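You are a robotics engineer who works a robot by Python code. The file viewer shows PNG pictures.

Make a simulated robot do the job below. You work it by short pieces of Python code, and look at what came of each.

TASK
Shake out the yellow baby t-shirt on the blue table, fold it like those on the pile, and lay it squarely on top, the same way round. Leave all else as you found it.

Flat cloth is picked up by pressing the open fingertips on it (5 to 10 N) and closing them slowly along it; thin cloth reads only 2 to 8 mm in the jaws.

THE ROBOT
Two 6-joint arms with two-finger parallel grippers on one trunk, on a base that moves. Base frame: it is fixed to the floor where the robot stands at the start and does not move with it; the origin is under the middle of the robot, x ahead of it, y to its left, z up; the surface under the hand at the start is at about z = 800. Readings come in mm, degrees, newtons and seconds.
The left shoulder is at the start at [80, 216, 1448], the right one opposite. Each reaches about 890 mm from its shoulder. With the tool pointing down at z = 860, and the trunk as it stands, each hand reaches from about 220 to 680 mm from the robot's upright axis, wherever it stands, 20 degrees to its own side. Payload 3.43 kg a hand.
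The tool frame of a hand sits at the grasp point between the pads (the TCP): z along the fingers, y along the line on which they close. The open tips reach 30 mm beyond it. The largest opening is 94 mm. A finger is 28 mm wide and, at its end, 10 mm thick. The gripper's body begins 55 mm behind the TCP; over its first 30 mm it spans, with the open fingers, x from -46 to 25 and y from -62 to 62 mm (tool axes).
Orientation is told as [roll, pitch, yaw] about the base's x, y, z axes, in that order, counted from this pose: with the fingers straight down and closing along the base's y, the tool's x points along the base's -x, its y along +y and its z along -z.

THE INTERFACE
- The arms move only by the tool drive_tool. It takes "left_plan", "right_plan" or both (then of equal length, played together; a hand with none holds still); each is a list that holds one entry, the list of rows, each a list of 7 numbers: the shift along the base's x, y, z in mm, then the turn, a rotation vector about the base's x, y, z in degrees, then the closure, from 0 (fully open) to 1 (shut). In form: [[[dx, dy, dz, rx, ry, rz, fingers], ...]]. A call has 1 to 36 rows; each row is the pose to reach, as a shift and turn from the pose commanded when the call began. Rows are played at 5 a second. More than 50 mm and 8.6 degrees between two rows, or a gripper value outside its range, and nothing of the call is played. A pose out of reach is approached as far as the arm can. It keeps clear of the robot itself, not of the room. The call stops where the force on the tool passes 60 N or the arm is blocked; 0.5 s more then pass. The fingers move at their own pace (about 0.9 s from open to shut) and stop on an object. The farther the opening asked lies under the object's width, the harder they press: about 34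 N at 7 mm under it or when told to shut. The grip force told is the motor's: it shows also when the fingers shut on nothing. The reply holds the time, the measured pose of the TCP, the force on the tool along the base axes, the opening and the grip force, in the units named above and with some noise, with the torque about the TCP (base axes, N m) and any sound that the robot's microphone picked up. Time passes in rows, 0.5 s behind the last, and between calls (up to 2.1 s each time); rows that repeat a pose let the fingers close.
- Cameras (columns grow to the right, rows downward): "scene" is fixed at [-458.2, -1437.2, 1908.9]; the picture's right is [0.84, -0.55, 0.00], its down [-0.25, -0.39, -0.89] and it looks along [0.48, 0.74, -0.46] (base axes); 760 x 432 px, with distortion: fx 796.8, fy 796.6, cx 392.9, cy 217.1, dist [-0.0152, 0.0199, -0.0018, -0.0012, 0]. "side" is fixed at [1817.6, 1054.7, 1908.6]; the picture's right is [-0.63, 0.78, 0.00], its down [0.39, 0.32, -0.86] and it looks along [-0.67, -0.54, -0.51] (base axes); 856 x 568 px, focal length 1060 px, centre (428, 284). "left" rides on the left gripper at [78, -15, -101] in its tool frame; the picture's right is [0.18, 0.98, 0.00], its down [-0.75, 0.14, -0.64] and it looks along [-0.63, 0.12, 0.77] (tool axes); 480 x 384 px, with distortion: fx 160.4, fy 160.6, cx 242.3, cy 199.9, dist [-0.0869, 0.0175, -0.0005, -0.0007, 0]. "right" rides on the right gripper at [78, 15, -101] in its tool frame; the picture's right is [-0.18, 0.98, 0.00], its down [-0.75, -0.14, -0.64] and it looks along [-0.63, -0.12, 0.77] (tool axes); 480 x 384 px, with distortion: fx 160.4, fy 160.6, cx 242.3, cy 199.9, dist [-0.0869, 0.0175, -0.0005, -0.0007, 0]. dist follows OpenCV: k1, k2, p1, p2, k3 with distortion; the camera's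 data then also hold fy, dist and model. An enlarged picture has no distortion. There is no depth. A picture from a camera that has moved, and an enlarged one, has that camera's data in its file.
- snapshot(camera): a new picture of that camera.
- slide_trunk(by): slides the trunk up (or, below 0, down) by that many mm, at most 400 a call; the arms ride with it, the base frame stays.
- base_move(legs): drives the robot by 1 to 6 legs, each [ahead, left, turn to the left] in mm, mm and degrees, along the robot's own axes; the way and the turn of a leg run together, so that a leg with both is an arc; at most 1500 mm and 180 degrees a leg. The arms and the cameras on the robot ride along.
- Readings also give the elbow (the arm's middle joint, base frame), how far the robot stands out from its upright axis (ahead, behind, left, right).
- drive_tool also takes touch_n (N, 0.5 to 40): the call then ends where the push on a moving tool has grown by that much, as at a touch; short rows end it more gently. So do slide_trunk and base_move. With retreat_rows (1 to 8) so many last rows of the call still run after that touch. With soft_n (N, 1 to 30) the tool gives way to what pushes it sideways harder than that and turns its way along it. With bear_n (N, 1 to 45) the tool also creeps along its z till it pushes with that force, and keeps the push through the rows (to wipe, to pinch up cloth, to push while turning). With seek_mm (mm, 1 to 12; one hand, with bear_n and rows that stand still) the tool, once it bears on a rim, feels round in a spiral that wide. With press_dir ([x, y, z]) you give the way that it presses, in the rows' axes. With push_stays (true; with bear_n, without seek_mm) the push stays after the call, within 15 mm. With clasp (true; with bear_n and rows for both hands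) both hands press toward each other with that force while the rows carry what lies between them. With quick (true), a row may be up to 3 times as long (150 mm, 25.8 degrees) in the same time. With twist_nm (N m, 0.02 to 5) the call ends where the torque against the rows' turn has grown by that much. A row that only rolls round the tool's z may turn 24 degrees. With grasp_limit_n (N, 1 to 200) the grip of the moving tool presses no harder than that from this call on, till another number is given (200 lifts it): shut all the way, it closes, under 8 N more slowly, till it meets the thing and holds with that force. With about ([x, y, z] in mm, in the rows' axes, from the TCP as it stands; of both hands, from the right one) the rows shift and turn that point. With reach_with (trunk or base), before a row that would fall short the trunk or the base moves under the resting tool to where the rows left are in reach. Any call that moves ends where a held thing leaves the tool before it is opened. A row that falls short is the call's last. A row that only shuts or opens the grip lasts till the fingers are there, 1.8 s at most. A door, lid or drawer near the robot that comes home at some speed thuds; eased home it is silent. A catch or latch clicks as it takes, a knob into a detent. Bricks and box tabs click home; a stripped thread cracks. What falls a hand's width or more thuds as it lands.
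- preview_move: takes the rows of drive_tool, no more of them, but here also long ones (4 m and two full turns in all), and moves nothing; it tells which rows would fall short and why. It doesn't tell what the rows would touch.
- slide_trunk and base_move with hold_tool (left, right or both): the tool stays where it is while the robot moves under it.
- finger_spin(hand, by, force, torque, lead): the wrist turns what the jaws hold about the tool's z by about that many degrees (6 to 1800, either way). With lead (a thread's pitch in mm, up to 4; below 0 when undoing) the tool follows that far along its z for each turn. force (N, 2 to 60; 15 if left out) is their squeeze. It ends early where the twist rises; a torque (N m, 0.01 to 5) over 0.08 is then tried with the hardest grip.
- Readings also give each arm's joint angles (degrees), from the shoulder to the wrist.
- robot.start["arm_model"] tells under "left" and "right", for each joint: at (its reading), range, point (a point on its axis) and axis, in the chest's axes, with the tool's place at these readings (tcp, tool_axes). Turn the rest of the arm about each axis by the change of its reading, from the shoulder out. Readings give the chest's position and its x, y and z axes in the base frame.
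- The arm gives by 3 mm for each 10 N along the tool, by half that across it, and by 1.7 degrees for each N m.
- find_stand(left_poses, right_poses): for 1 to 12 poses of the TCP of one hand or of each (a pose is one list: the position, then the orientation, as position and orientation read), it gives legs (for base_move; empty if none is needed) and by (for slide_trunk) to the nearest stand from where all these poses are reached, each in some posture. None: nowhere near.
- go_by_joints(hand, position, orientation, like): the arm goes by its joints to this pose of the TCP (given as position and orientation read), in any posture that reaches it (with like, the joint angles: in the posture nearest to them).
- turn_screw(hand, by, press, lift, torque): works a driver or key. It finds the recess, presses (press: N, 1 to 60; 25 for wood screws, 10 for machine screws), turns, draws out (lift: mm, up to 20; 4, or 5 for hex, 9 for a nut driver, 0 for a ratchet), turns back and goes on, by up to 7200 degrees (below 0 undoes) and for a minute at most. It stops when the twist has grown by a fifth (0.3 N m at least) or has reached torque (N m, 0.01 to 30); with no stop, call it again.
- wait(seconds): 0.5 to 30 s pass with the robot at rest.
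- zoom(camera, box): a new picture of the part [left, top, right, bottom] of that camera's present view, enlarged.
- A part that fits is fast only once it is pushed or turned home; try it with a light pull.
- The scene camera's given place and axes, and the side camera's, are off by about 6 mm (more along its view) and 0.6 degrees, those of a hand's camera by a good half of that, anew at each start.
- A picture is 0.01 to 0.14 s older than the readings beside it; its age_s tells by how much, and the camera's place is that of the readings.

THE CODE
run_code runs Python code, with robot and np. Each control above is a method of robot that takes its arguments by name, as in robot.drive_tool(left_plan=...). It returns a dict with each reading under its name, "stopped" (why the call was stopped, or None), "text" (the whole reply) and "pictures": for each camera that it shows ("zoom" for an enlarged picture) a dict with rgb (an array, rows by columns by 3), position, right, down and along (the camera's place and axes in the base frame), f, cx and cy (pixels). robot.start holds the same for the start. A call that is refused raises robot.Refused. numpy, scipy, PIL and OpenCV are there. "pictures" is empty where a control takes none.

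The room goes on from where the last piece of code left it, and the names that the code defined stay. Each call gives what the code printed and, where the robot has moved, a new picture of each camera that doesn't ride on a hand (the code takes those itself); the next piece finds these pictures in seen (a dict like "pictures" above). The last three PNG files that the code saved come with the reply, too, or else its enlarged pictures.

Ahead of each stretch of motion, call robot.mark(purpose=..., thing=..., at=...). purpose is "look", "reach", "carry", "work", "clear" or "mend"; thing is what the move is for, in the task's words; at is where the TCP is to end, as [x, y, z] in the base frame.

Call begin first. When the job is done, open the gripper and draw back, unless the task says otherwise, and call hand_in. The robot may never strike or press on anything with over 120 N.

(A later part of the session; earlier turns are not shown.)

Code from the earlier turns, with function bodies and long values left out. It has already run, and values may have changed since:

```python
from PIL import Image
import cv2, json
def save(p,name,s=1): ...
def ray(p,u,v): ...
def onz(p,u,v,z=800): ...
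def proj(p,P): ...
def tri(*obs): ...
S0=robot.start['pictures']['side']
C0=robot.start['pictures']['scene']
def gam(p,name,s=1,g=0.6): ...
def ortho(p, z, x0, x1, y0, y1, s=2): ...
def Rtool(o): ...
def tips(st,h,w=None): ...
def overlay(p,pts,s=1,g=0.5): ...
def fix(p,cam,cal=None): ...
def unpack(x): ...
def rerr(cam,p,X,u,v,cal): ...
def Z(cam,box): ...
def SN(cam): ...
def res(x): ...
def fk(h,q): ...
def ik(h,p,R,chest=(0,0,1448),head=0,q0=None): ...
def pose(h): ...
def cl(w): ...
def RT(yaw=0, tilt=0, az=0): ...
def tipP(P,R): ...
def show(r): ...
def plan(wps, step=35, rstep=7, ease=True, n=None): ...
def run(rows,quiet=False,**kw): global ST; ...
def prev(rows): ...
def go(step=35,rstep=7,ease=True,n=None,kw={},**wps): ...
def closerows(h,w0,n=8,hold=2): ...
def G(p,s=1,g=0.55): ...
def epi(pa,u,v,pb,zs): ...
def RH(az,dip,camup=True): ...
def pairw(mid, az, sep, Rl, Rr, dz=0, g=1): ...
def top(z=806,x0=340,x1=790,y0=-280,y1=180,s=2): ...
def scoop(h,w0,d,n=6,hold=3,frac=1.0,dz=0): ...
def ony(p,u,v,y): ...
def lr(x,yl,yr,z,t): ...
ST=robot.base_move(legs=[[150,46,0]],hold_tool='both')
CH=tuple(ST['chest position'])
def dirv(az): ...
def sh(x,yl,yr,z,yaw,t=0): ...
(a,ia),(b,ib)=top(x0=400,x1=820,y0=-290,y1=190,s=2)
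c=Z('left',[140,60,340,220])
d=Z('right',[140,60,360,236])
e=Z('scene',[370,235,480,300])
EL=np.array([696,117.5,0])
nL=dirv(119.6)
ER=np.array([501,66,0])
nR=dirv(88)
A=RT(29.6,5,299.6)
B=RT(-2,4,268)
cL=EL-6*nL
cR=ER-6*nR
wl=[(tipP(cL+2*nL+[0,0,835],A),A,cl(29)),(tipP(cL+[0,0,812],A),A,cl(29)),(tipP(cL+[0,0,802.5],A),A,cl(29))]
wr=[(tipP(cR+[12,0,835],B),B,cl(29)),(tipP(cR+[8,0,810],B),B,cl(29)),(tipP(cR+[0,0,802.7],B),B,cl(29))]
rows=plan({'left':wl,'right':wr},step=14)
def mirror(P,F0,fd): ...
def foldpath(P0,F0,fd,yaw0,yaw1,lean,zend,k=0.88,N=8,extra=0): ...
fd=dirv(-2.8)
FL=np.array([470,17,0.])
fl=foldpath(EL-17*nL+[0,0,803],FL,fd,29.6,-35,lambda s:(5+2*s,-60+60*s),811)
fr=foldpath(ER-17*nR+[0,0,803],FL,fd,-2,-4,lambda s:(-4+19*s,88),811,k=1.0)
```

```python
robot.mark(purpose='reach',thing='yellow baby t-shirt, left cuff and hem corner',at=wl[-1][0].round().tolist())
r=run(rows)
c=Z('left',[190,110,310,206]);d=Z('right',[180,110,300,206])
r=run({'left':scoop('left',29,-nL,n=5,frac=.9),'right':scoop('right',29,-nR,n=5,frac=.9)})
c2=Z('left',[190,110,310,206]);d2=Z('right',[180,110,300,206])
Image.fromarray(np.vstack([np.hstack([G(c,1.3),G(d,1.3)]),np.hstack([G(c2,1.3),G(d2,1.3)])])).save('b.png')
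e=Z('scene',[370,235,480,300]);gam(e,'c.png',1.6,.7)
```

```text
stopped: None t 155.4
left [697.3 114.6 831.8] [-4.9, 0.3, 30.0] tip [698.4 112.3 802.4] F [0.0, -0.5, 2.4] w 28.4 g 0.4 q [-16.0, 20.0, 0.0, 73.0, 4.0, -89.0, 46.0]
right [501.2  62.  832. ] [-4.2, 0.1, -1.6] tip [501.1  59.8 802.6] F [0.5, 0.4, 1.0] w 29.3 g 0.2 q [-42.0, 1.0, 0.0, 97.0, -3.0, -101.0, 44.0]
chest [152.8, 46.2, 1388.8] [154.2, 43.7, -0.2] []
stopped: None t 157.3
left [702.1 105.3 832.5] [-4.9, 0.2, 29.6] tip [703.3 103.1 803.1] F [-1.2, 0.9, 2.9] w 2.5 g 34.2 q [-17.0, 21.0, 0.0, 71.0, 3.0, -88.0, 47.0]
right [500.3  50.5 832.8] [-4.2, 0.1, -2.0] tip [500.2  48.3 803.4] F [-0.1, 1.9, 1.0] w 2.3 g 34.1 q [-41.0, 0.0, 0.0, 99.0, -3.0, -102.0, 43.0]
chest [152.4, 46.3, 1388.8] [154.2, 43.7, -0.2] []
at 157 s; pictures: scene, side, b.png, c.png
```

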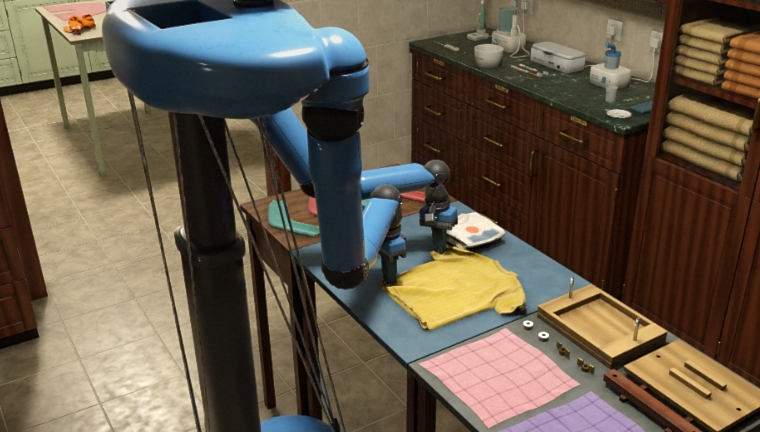

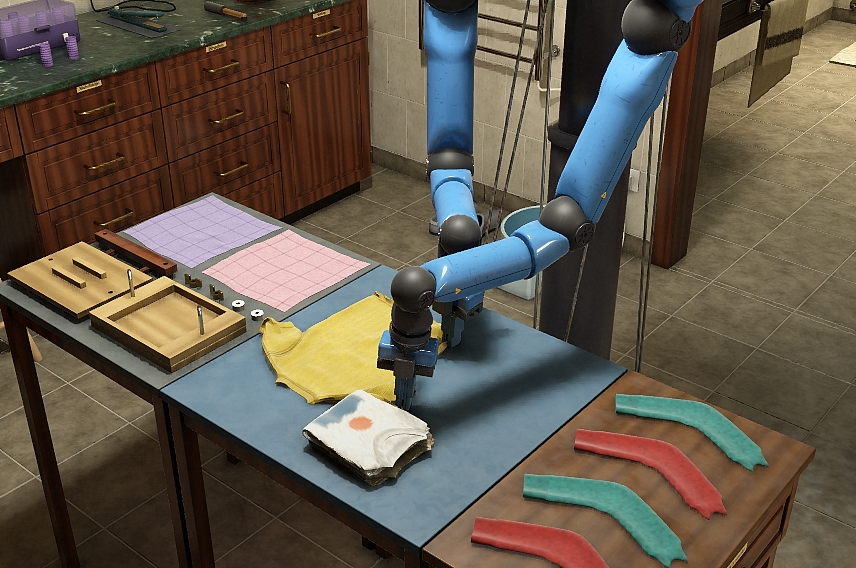

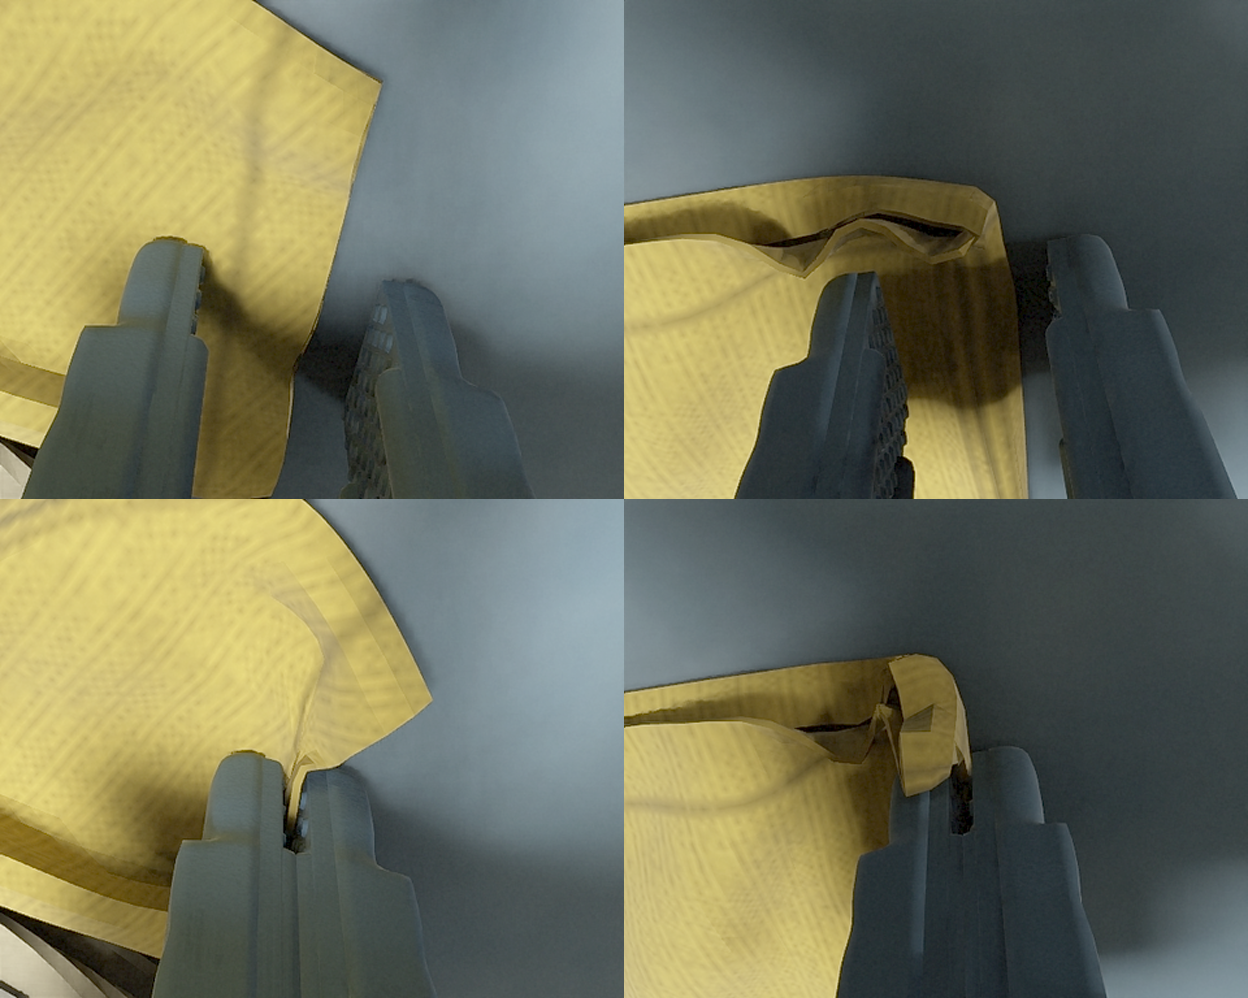

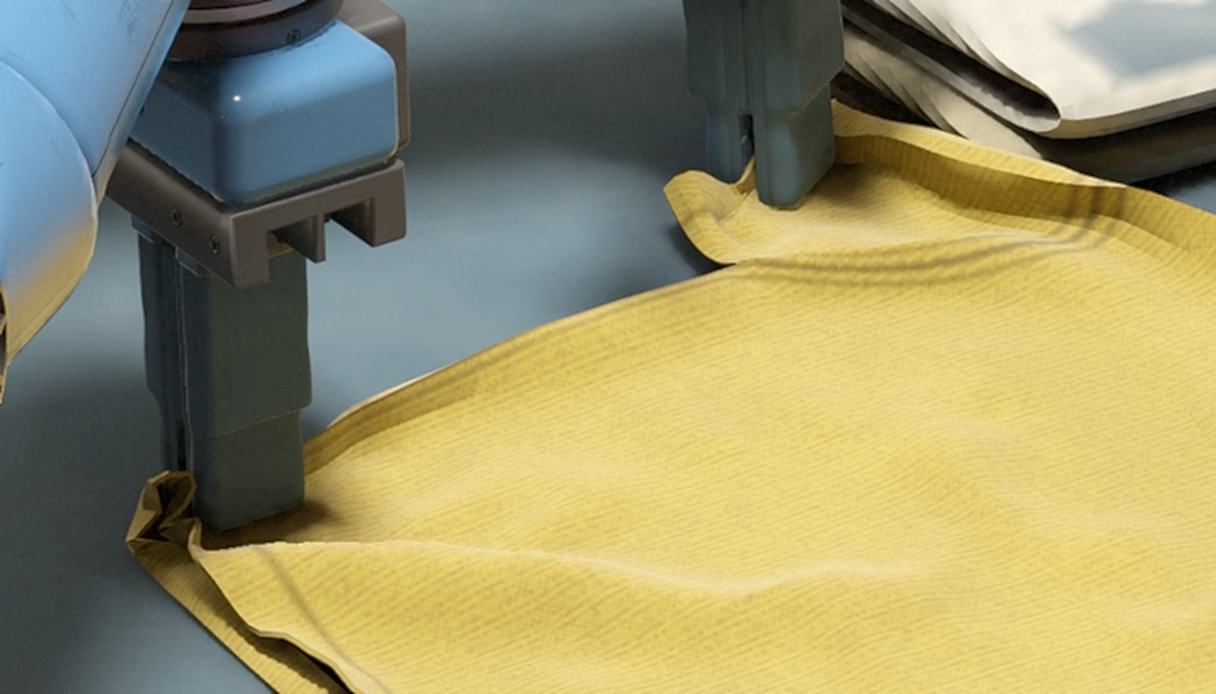

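```python
fl[0]=(fl[0][0]+[-3,0,0],fl[0][1],1);fl[1]=(fl[1][0]+[-3,0,0],fl[1][1],1)
rows=plan({'left':fl,'right':fr},step=22,rstep=6)
robot.mark(purpose='work',thing='yellow baby t-shirt, fold the left side in',at=fl[-1][0].round().tolist())
r=run(rows)
(a,ia),(b,ib)=top(z=808,x0=420,x1=840,y0=-280,y1=120,s=2)
gam(a,'a.png',1.3,.8);gam(b,'b.png',1.5,.7);Image.fromarray(np.hstack([ia,ib])).save('c.png')
```

```text
stopped: None t 160.9
left [691.4 -91.9 840.4] [3.9, -5.7, -34.9] tip [694.9 -91.9 811.1] F [-1.3, 0.8, 1.6] w 2.5 g 33.8 q [-39.0, 38.0, 0.0, 44.0, -4.0, -77.0, 5.0]
right [496.8 -25.1 839.1] [15.4, 0.3, -3.7] tip [497.2 -17.3 810.7] F [1.6, -1.5, 2.7] w 2.3 g 34.2 q [-19.0, -13.0, 0.0, 111.0, 14.0, -93.0, 24.0]
chest [152.4, 46.2, 1388.8] [154.2, 43.7, -0.2] []
at 161 s; pictures: scene, side, a.png, b.png, c.png
```

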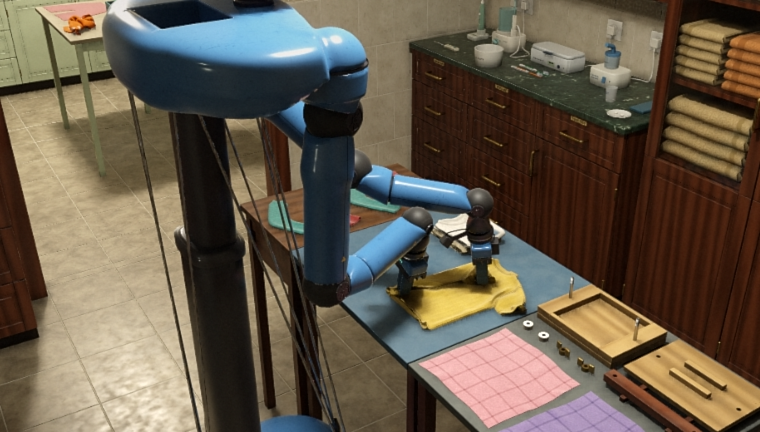

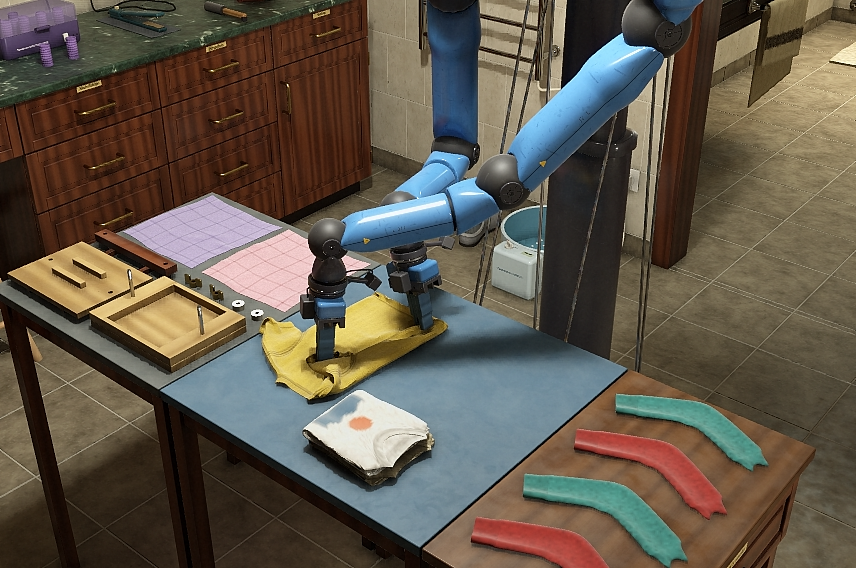

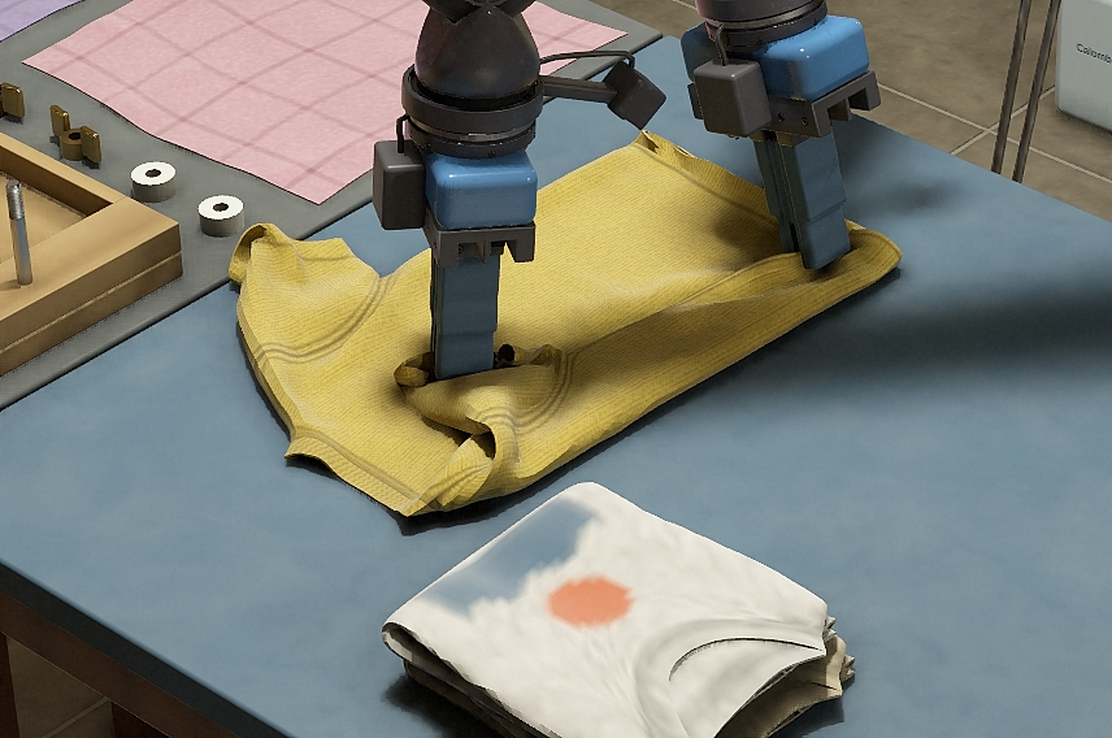

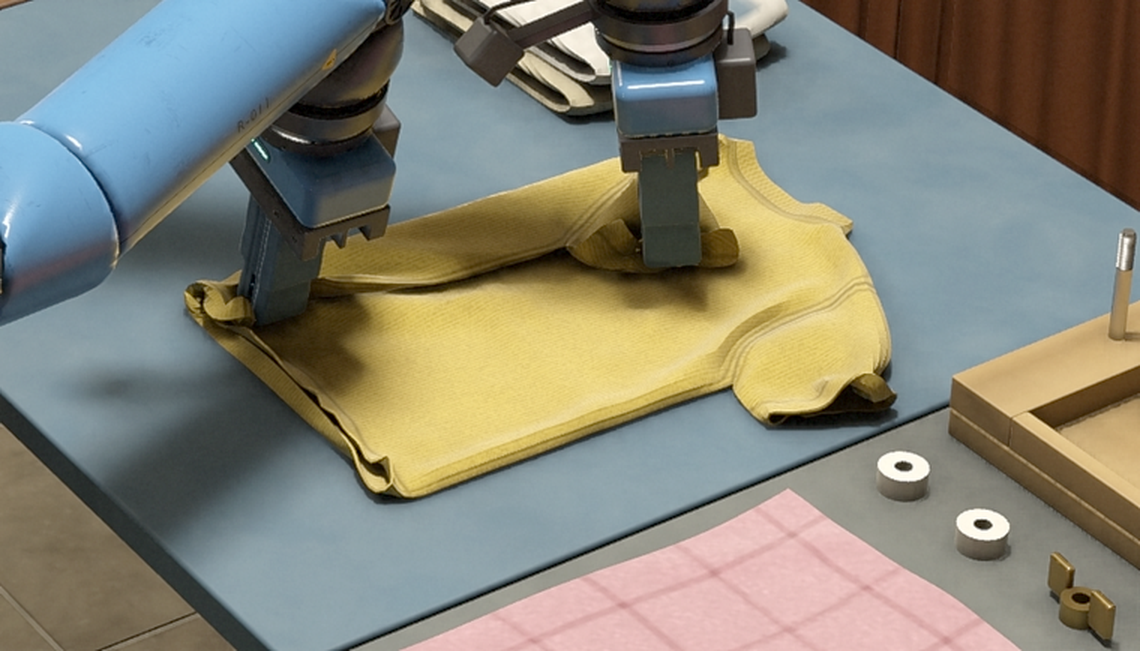

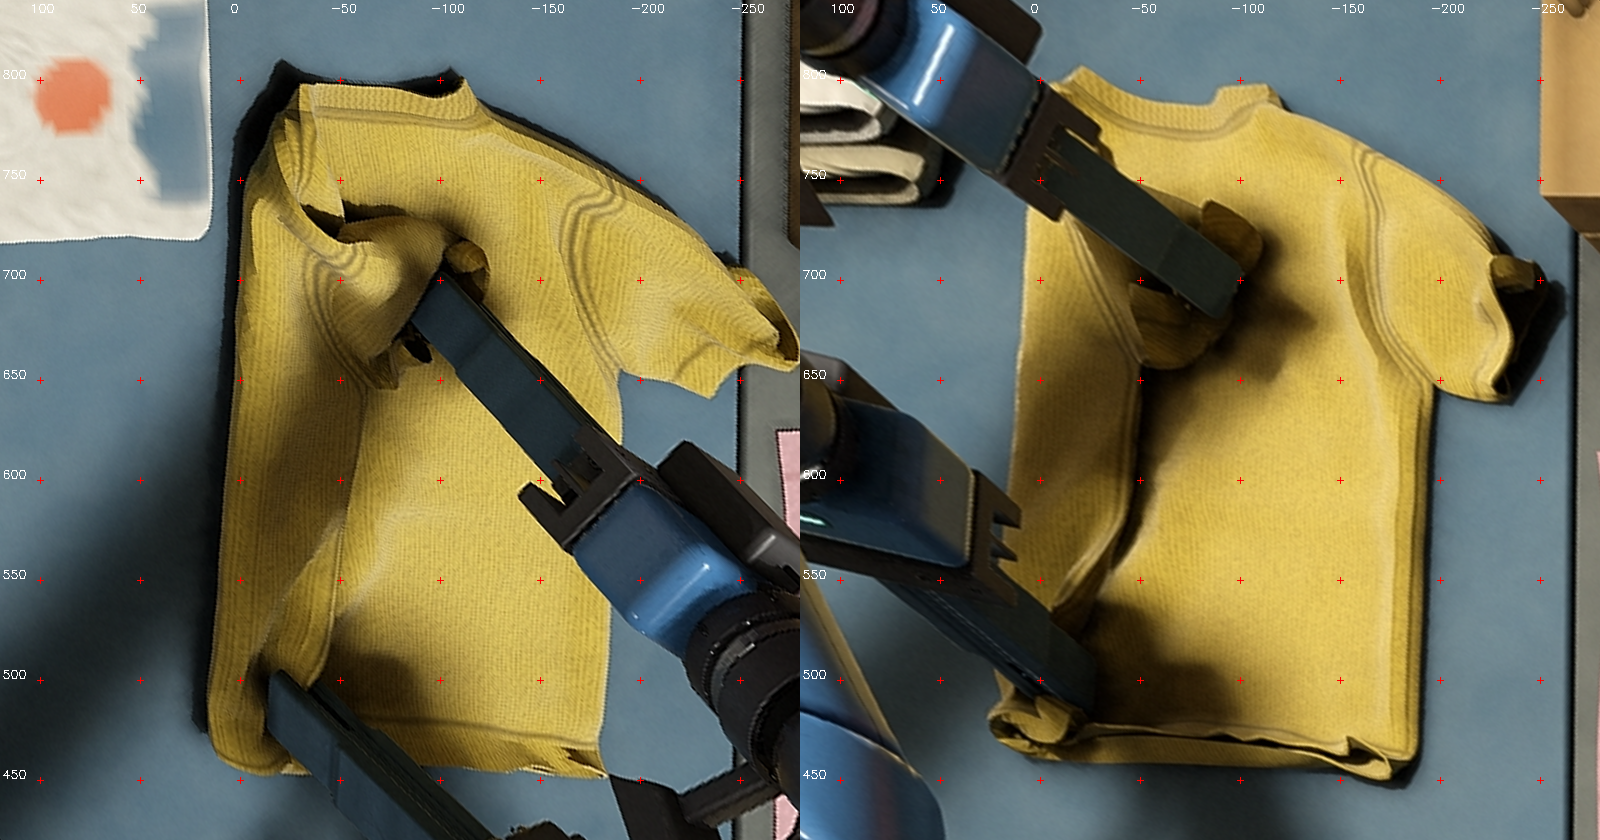

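```python
def layrows(d,w=14,down=-1.5,up=45):
    d=np.array(d,float);z=np.array([0,0,1.])
    P=[0*d,0*d,d*6+z*7,d*15+z*6,d*18+z*down,d*18+z*down,d*18+z*14,d*18+z*up]
    return np.array([[*p,0,0,0,cl(w)] for p in P])
rows={'left':layrows(dirv(-125)),'right':layrows(dirv(-93),down=-1)}
prev(rows)
robot.mark(purpose='clear',thing='yellow baby t-shirt, left flap',at=(pose('left')[0]+rows['left'][-1,:3]).round().tolist())
r=run(rows)
(a,ia),(b,ib)=top(z=808,x0=420,x1=840,y0=-280,y1=120,s=2)
gam(a,'a.png',1.3,.8);gam(b,'b.png',1.5,.7);Image.fromarray(np.hstack([ia,ib])).save('c.png')
```

```text
{'left': 8, 'right': 8} every row is in reach
stopped: None t 167.8
left [ 681.3 -105.8  884.6] [3.8, -5.7, -34.9] tip [ 684.8 -105.9  855.3] F [-1.3, -0.3, -0.6] w 14.6 g 0.0 q [-41.0, 36.0, 0.0, 55.0, -4.0, -86.0, 6.0]
right [495.6 -43.7 884.5] [15.3, 0.3, -3.7] tip [496.  -35.9 856. ] F [0.5, -0.2, -1.0] w 14.4 g 0.0 q [-15.0, -13.0, 0.0, 120.0, 15.0, -101.0, 23.0]
chest [152.6, 46.3, 1388.7] [154.2, 43.7, -0.2] []
at 168 s; pictures: scene, side, a.png, b.png, c.png
```

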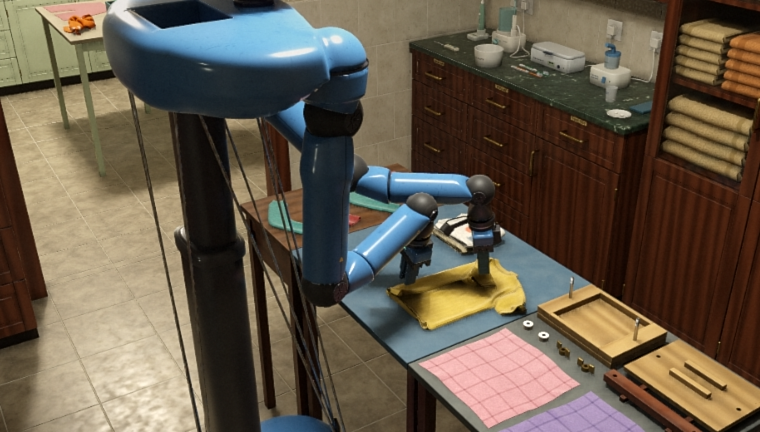

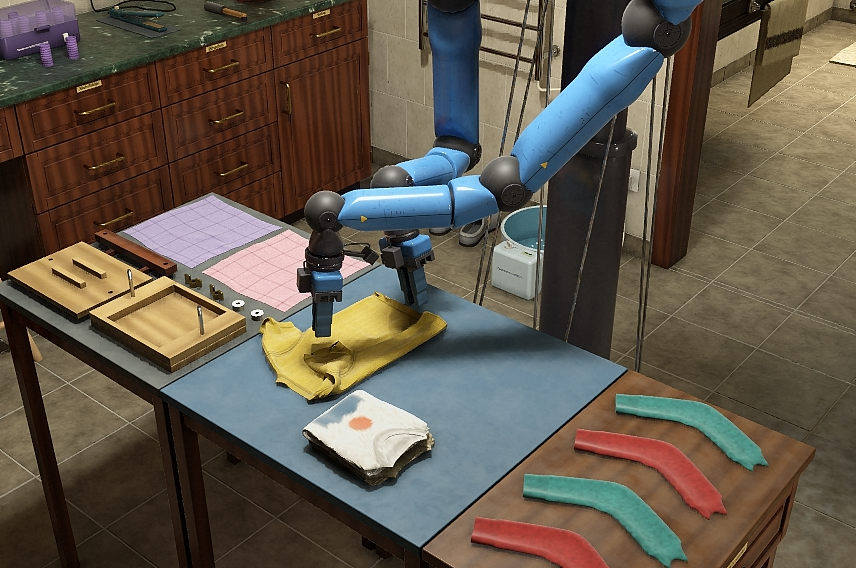

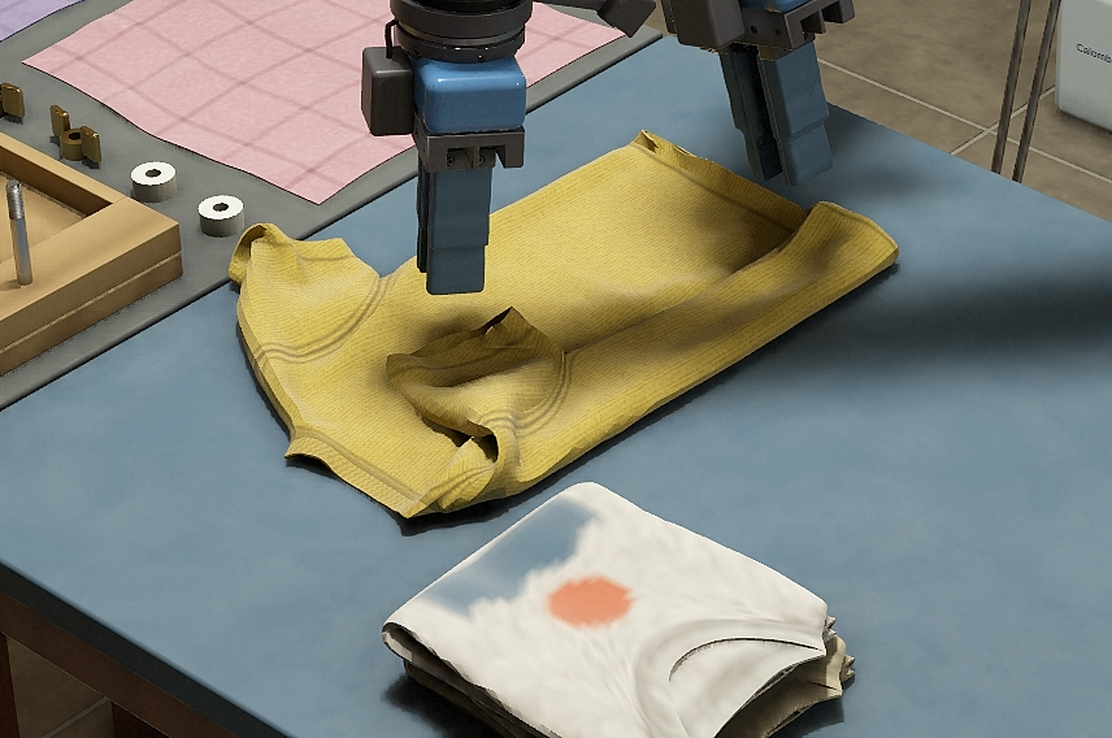

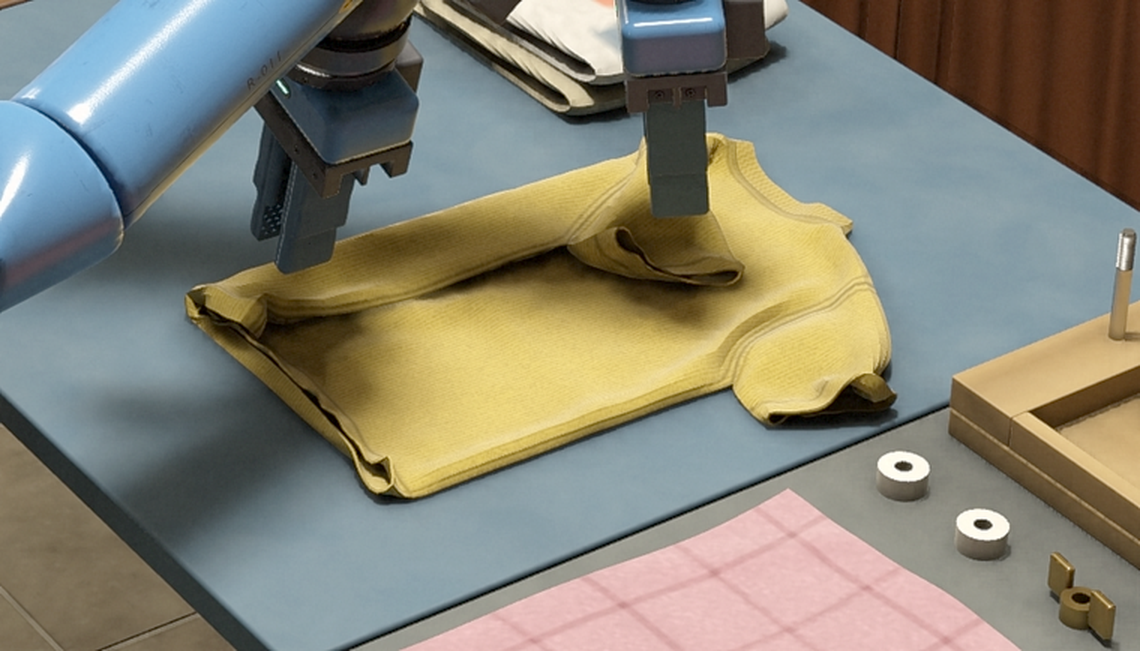

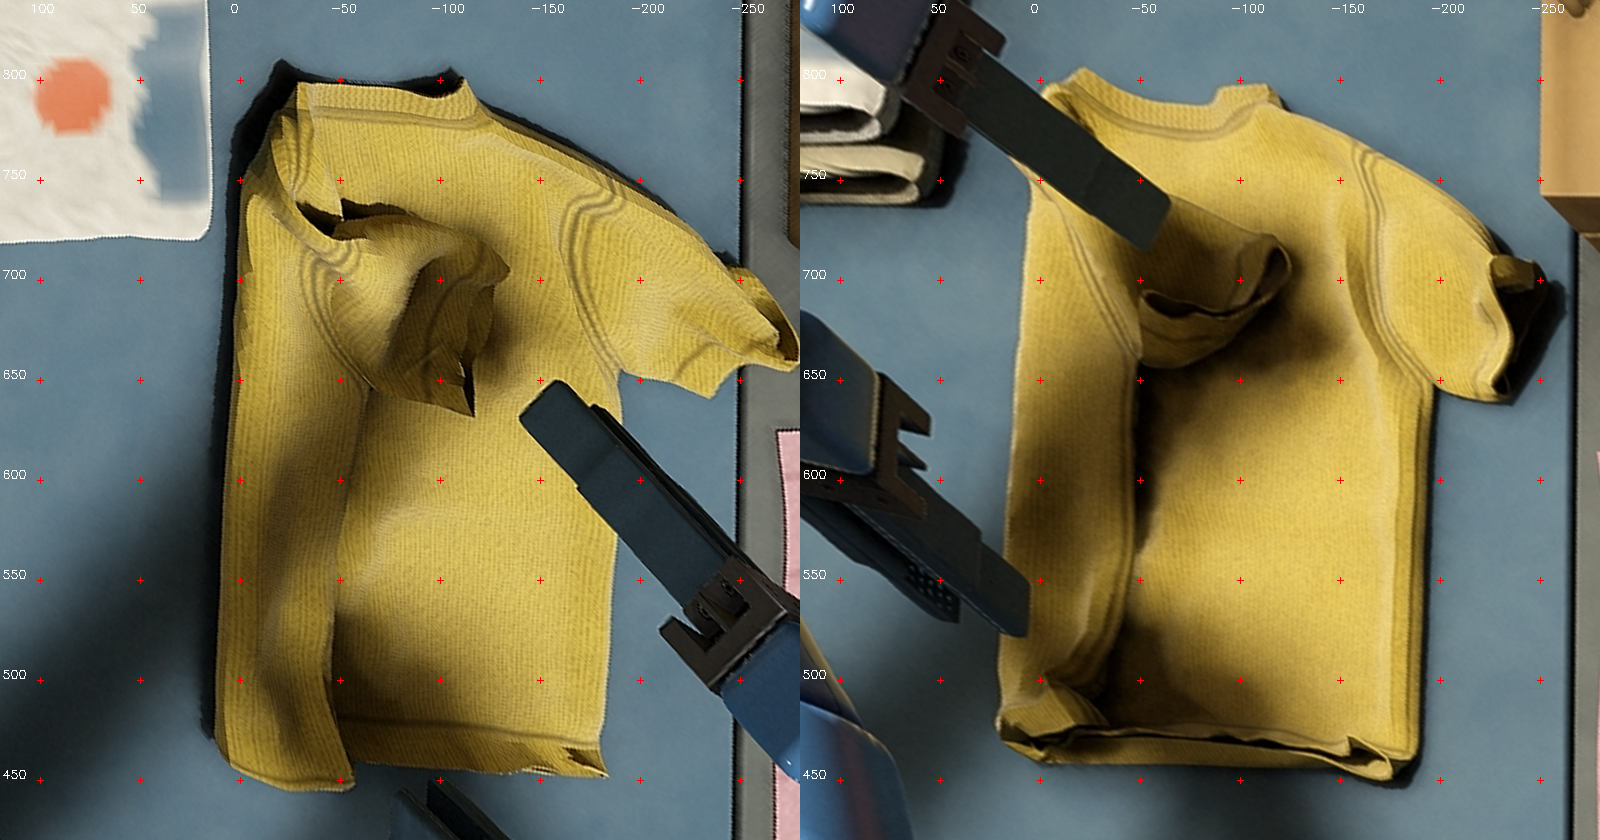

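```python
pl=SN('left'); pr=SN('right')
gam(pl,'l.png',2,1.0); gam(pr,'r.png',2,1.0)
```

```text
at 168 s; pictures: l.png, r.png
```

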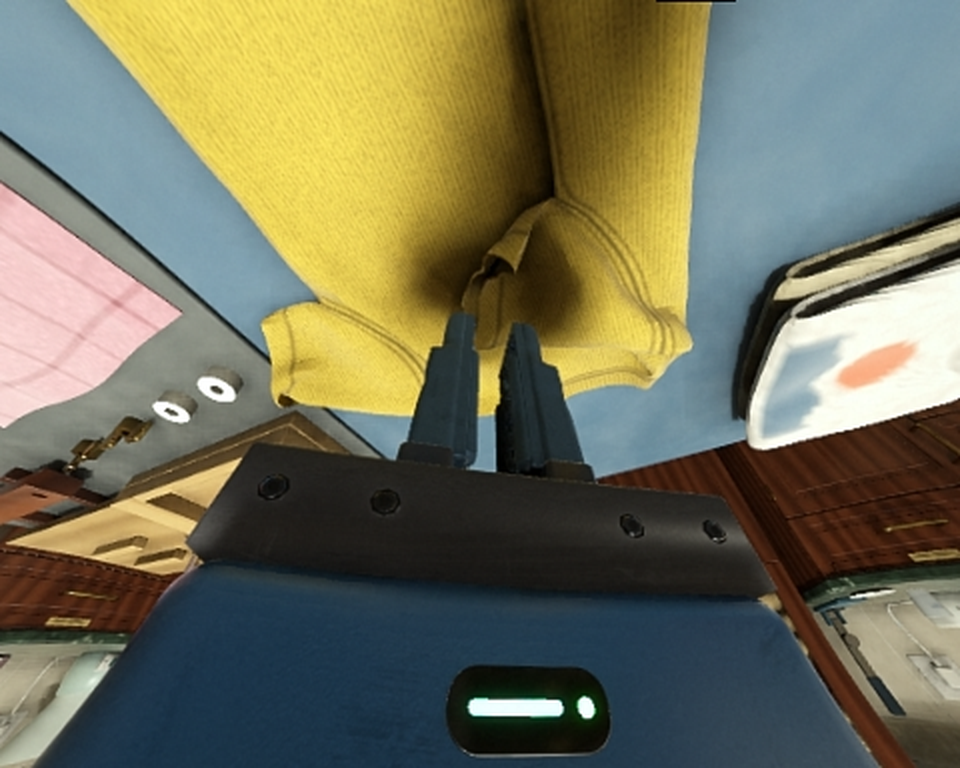

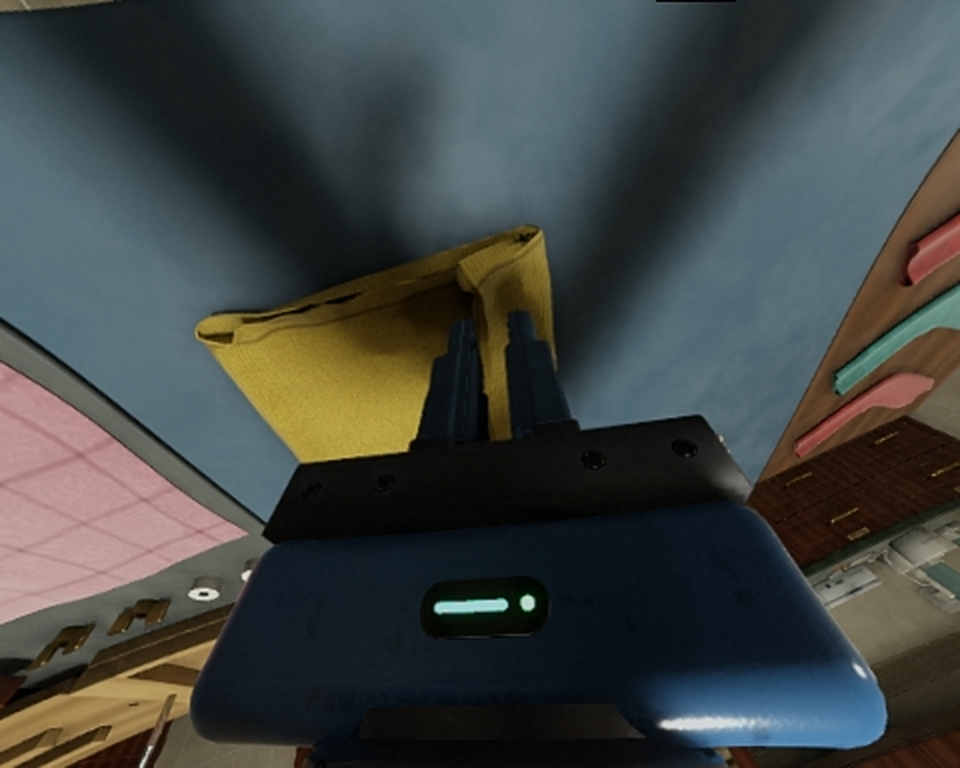

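```python
T=top(806,420,920,-290,240,2)
(ps,os_),(pc,oc)=T
save({'rgb':np.hstack([os_,oc])},'o.png')
a=Z('side',[330,250,620,440]) if False else ps
save({'rgb':np.vstack([cv2.resize(ps['rgb'],(1100,int(1100*ps['rgb'].shape[0]/ps['rgb'].shape[1]))),cv2.resize(pc['rgb'],(1100,int(1100*pc['rgb'].shape[0]/pc['rgb'].shape[1])))])},'z.png')
save({'rgb':ortho(pl,806,480,860,-300,60,3)},'ol.png')
print(ST['text'])
```

```text
t: 167.8
left_position: [681.3, -105.8, 884.6]
left_orientation: [3.8, -5.7, -34.9]
left_wrist_force: [-1.3, -0.3, -0.6]
left_wrist_torque: [-0.02, -0.08, -0.11]
left_width: 14.6
left_grip_force: 0.0
left_joint angles: [-40.9, 36.0, 0.0, 55.4, -4.4, -86.2, 6.2]
left_elbow: [416.0, 103.0, 1117.0]
right_position: [495.6, -43.7, 884.5]
right_orientation: [15.3, 0.3, -3.7]
right_wrist_force: [0.5, -0.2, -1.0]
right_wrist_torque: [0.08, 0.17, -0.08]
right_width: 14.4
right_grip_force: 0.0
right_joint angles: [-15.3, -12.9, 0.0, 119.5, 14.9, -101.3, 22.7]
right_elbow: [189.0, -181.0, 1027.0]
left joints allow a turn about the tool's z of: [170.0, -160.0]
right joints allow a turn about the tool's z of: [150.0, -190.0]
trunk travel left (down, up): [-720.0, 120.0]
robot x, y, heading: [154.2, 43.7, -0.2]
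stands out: [570.0, 380.0, 350.0, 350.0]
chest position: [152.6, 46.3, 1388.7]
chest axes: [[1.0, 0.0007, 0.0], [-0.0007, 1.0, -0.0001], [0.0, 0.0001, 1.0]]
at 168 s; pictures: z.png, ol.png
```

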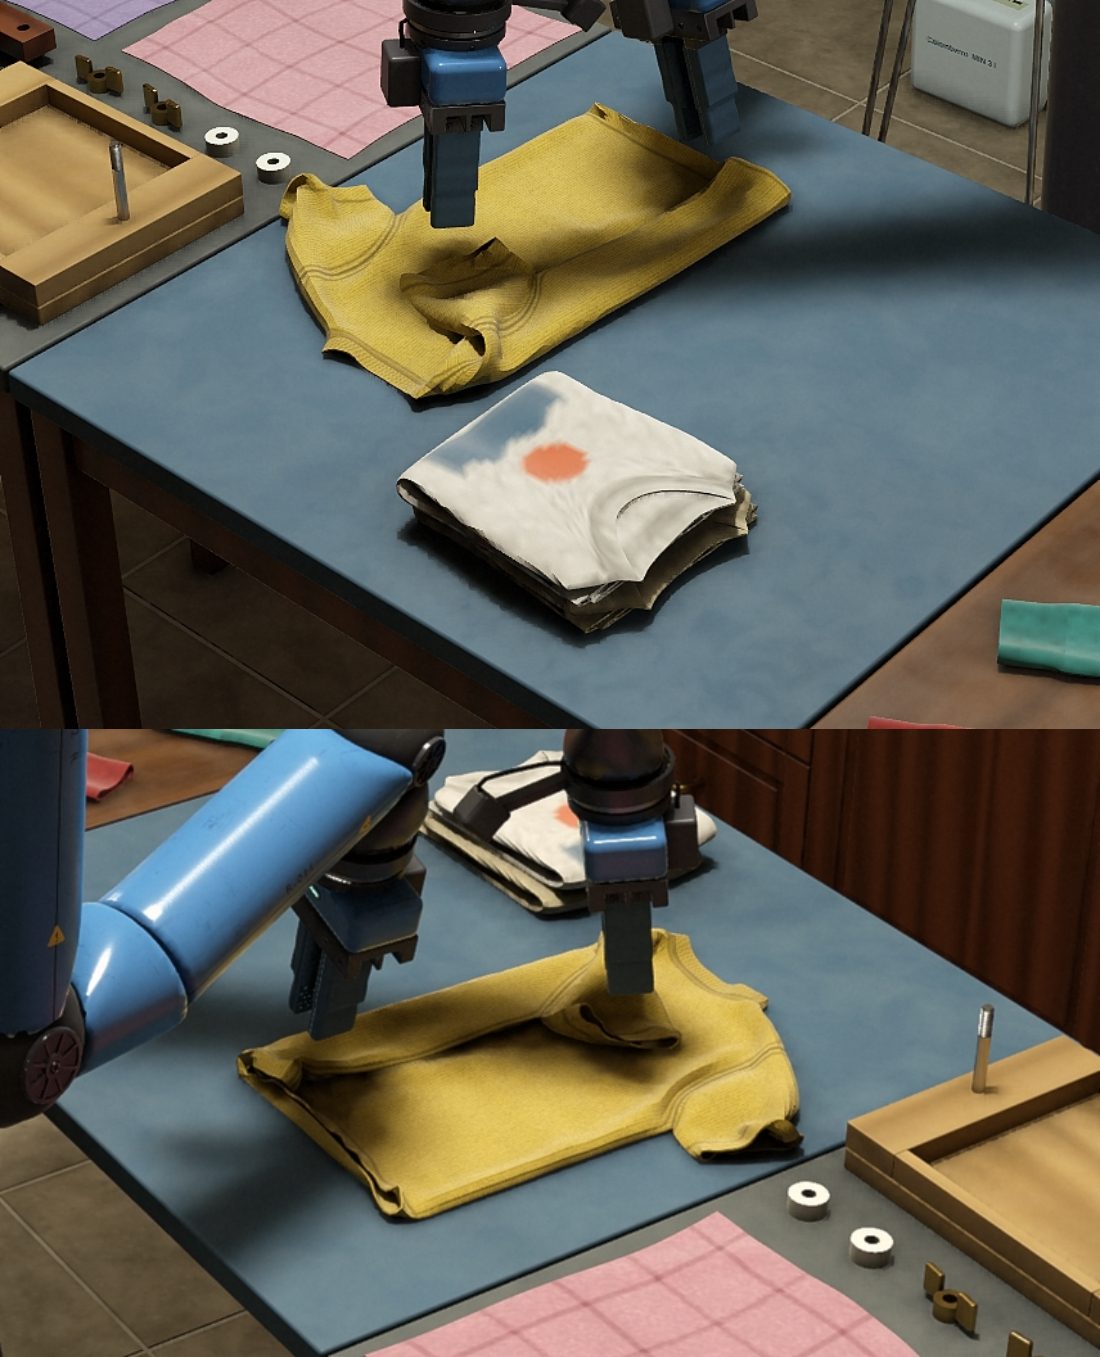

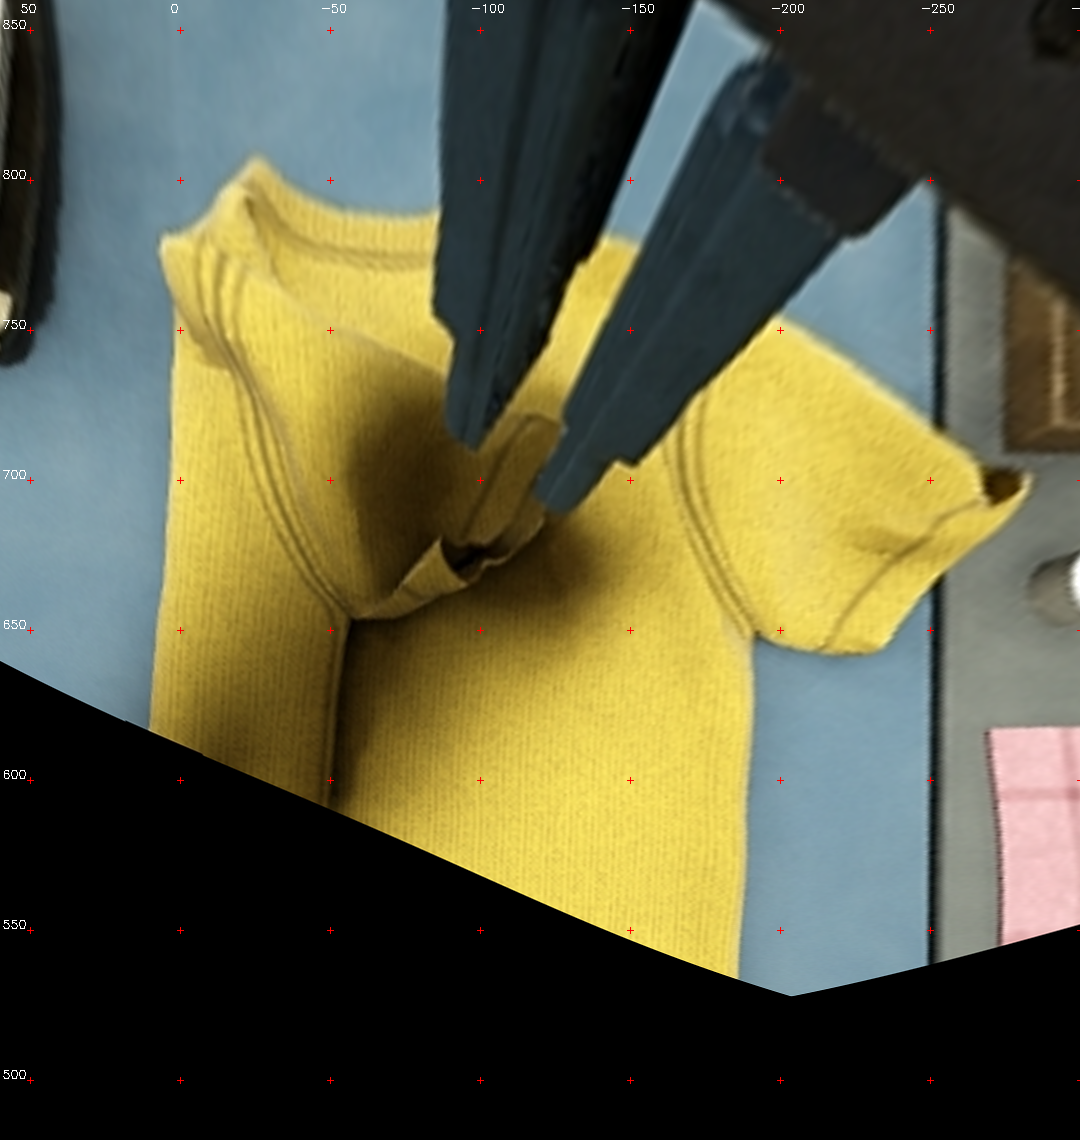

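```python
def zoomat(cam,P,half):
    p=S0 if cam=='side' else C0
    u,v=proj(fix(p,cam),[P])[0]
    return Z(cam,[u-half,v-half*0.7,u+half,v+half*0.7])
zs=zoomat('side',[720,-120,810],100); zc=zoomat('scene',[700,-130,810],70)
print(zs['rgb'].shape,zc['rgb'].shape)
gam(zs,'zs.png',1,0.8); gam(zc,'zc.png',1,0.8)
```

```text
(568, 856, 3) (434, 760, 3)
at 168 s; pictures: zs.png, zc.png
```

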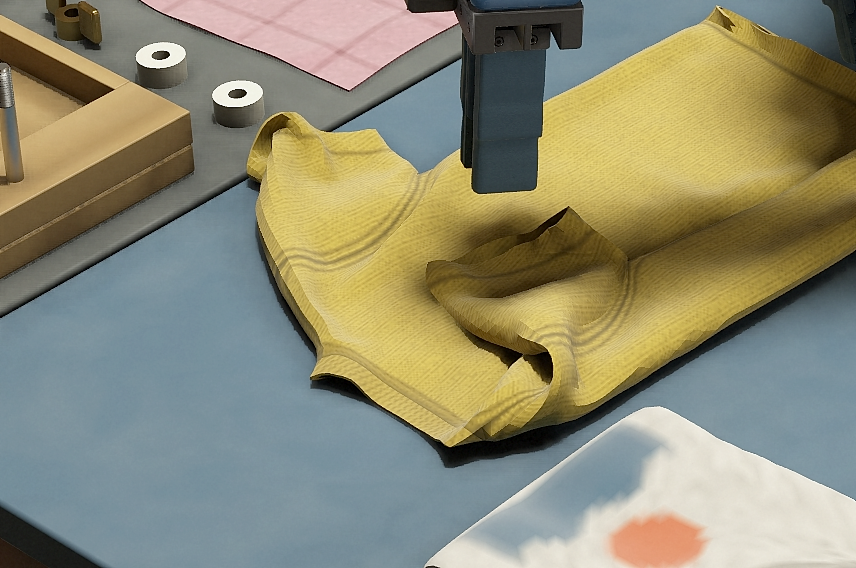

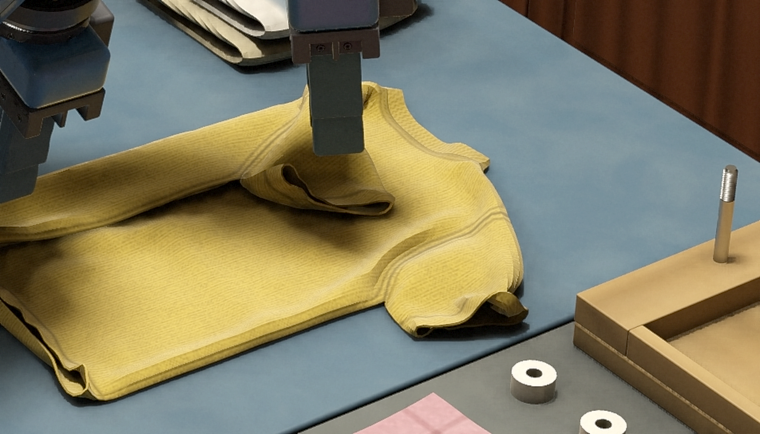

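```python
for n,a,b in [('Lunder',(568,208),(290,165)),('Ltop',(428,264),(394,205)),('Larmpit',(628,258),(241,181)),('Runder',(375,129),(415,333)),('Rloop',(290,113),(505,293)),('Rtopc',(250,175),(527,315)),('Rarmpit',(418,173),(386,303)),('Rcollar',(312,376),(489,162)),('Lcollar',(449,445),(402,90)),('Lsh',(548,328),(308,88))]:
    print(n,tri((zs,*a),(zc,*b)))
for dz in (0,-60,-110):
  ch=(CH[0],CH[1],CH[2]+dz)
  for yaw in (-10,-25):
    for t,az in((0,0),(8,-90),(5,90)):
        R=RT(yaw,t,az)
        print(dz,yaw,t,az,ik('left',tipP(np.array([672,-237,802.]),R),R,chest=ch))
```

```text
Lunder (array([664.2, -87.3, 835.7]), [1.8, 1.8])
Ltop (array([ 711.8, -128.2,  813.1]), [0.3, 0.3])
Larmpit (array([652.5, -60.1, 814.4]), [0.1, 0.1])
Runder (array([ 641.8, -232. ,  809.1]), [0.6, 0.6])
Rloop (array([ 683.2, -250.4,  830.7]), [3.6, 3.6])
Rtopc (array([ 706. , -250.7,  807.7]), [0.0, 0.0])
Rarmpit (array([ 651.7, -194.7,  804.4]), [0.0, 0.0])
Rcollar (array([ 798. , -113.9,  805.8]), [0.1, 0.1])
Lcollar (array([802.1, -26.8, 811.7]), [0.7, 0.7])
Lsh (array([732.7, -27.1, 834.9]), [3.9, 3.9])
0 -10 0 0 (array([-49.,  55.,   0.,  12.,   0., -56.,  39.]), 48.8, array([ 442.,   24., 1209.]))
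0 -10 8 -90 (array([-47.,  54.,   0.,  12.,   6., -53.,  34.]), 35.5, array([ 447.,   32., 1205.]))
0 -10 5 90 (array([-50.,  55.,   0.,  12.,  -3., -58.,  41.]), 57.8, array([ 438.,   19., 1211.]))
0 -25 0 0 (array([-49.,  55.,   0.,  12.,   0., -56.,  24.]), 48.8, array([ 442.,   24., 1209.]))
0 -25 8 -90 (array([-47.,  54.,   0.,  12.,   6., -53.,  19.]), 35.5, array([ 447.,   32., 1205.]))
0 -25 5 90 (array([-50.,  55.,   0.,  12.,  -3., -58.,  26.]), 57.8, array([ 438.,   19., 1211.]))
-60 -10 0 0 (array([-49.,  59.,   0.,  12.,   0., -65.,  39.]), 29.1, array([ 451.,   13., 1177.]))
-60 -10 8 -90 (array([-47.,  59.,   0.,  12.,   6., -62.,  35.]), 14.9, array([ 458.,   22., 1174.]))
-60 -10 5 90 (array([-50.,  60.,   0.,  12.,  -3., -67.,  41.]), 38.5, array([ 447.,    9., 1178.]))
-60 -25 0 0 (array([-49.,  59.,   0.,  12.,   0., -65.,  24.]), 29.1, array([ 451.,   13., 1177.]))
-60 -25 8 -90 (array([-47.,  59.,   0.,  12.,   6., -62.,  20.]), 14.9, array([ 458.,   22., 1174.]))
-60 -25 5 90 (array([-50.,  60.,   0.,  12.,  -3., -67.,  26.]), 38.5, array([ 447.,    9., 1178.]))
-110 -10 0 0 (array([-49.,  64.,   0.,  12.,   0., -72.,  39.]), 15.8, array([ 458.,    5., 1152.]))
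-110 -10 8 -90 (array([-47.,  63.,   0.,  12.,   6., -70.,  35.]), 1.2, array([ 466.,   14., 1149.]))
-110 -10 5 90 (array([-50.,  64.,   0.,  12.,  -3., -74.,  40.]), 25.5, array([4.530e+02, 1.000e+00, 1.153e+03]))
-110 -25 0 0 (array([-49.,  64.,   0.,  12.,   0., -72.,  24.]), 15.8, array([ 458.,    5., 1152.]))
-110 -25 8 -90 (array([-47.,  63.,   0.,  12.,   6., -70.,  20.]), 1.2, array([ 466.,   14., 1149.]))
-110 -25 5 90 (array([-50.,  64.,   0.,  12.,  -3., -74.,  25.]), 25.5, array([4.530e+02, 1.000e+00, 1.153e+03]))
at 168 s; pictures: none, as the robot has not moved
```

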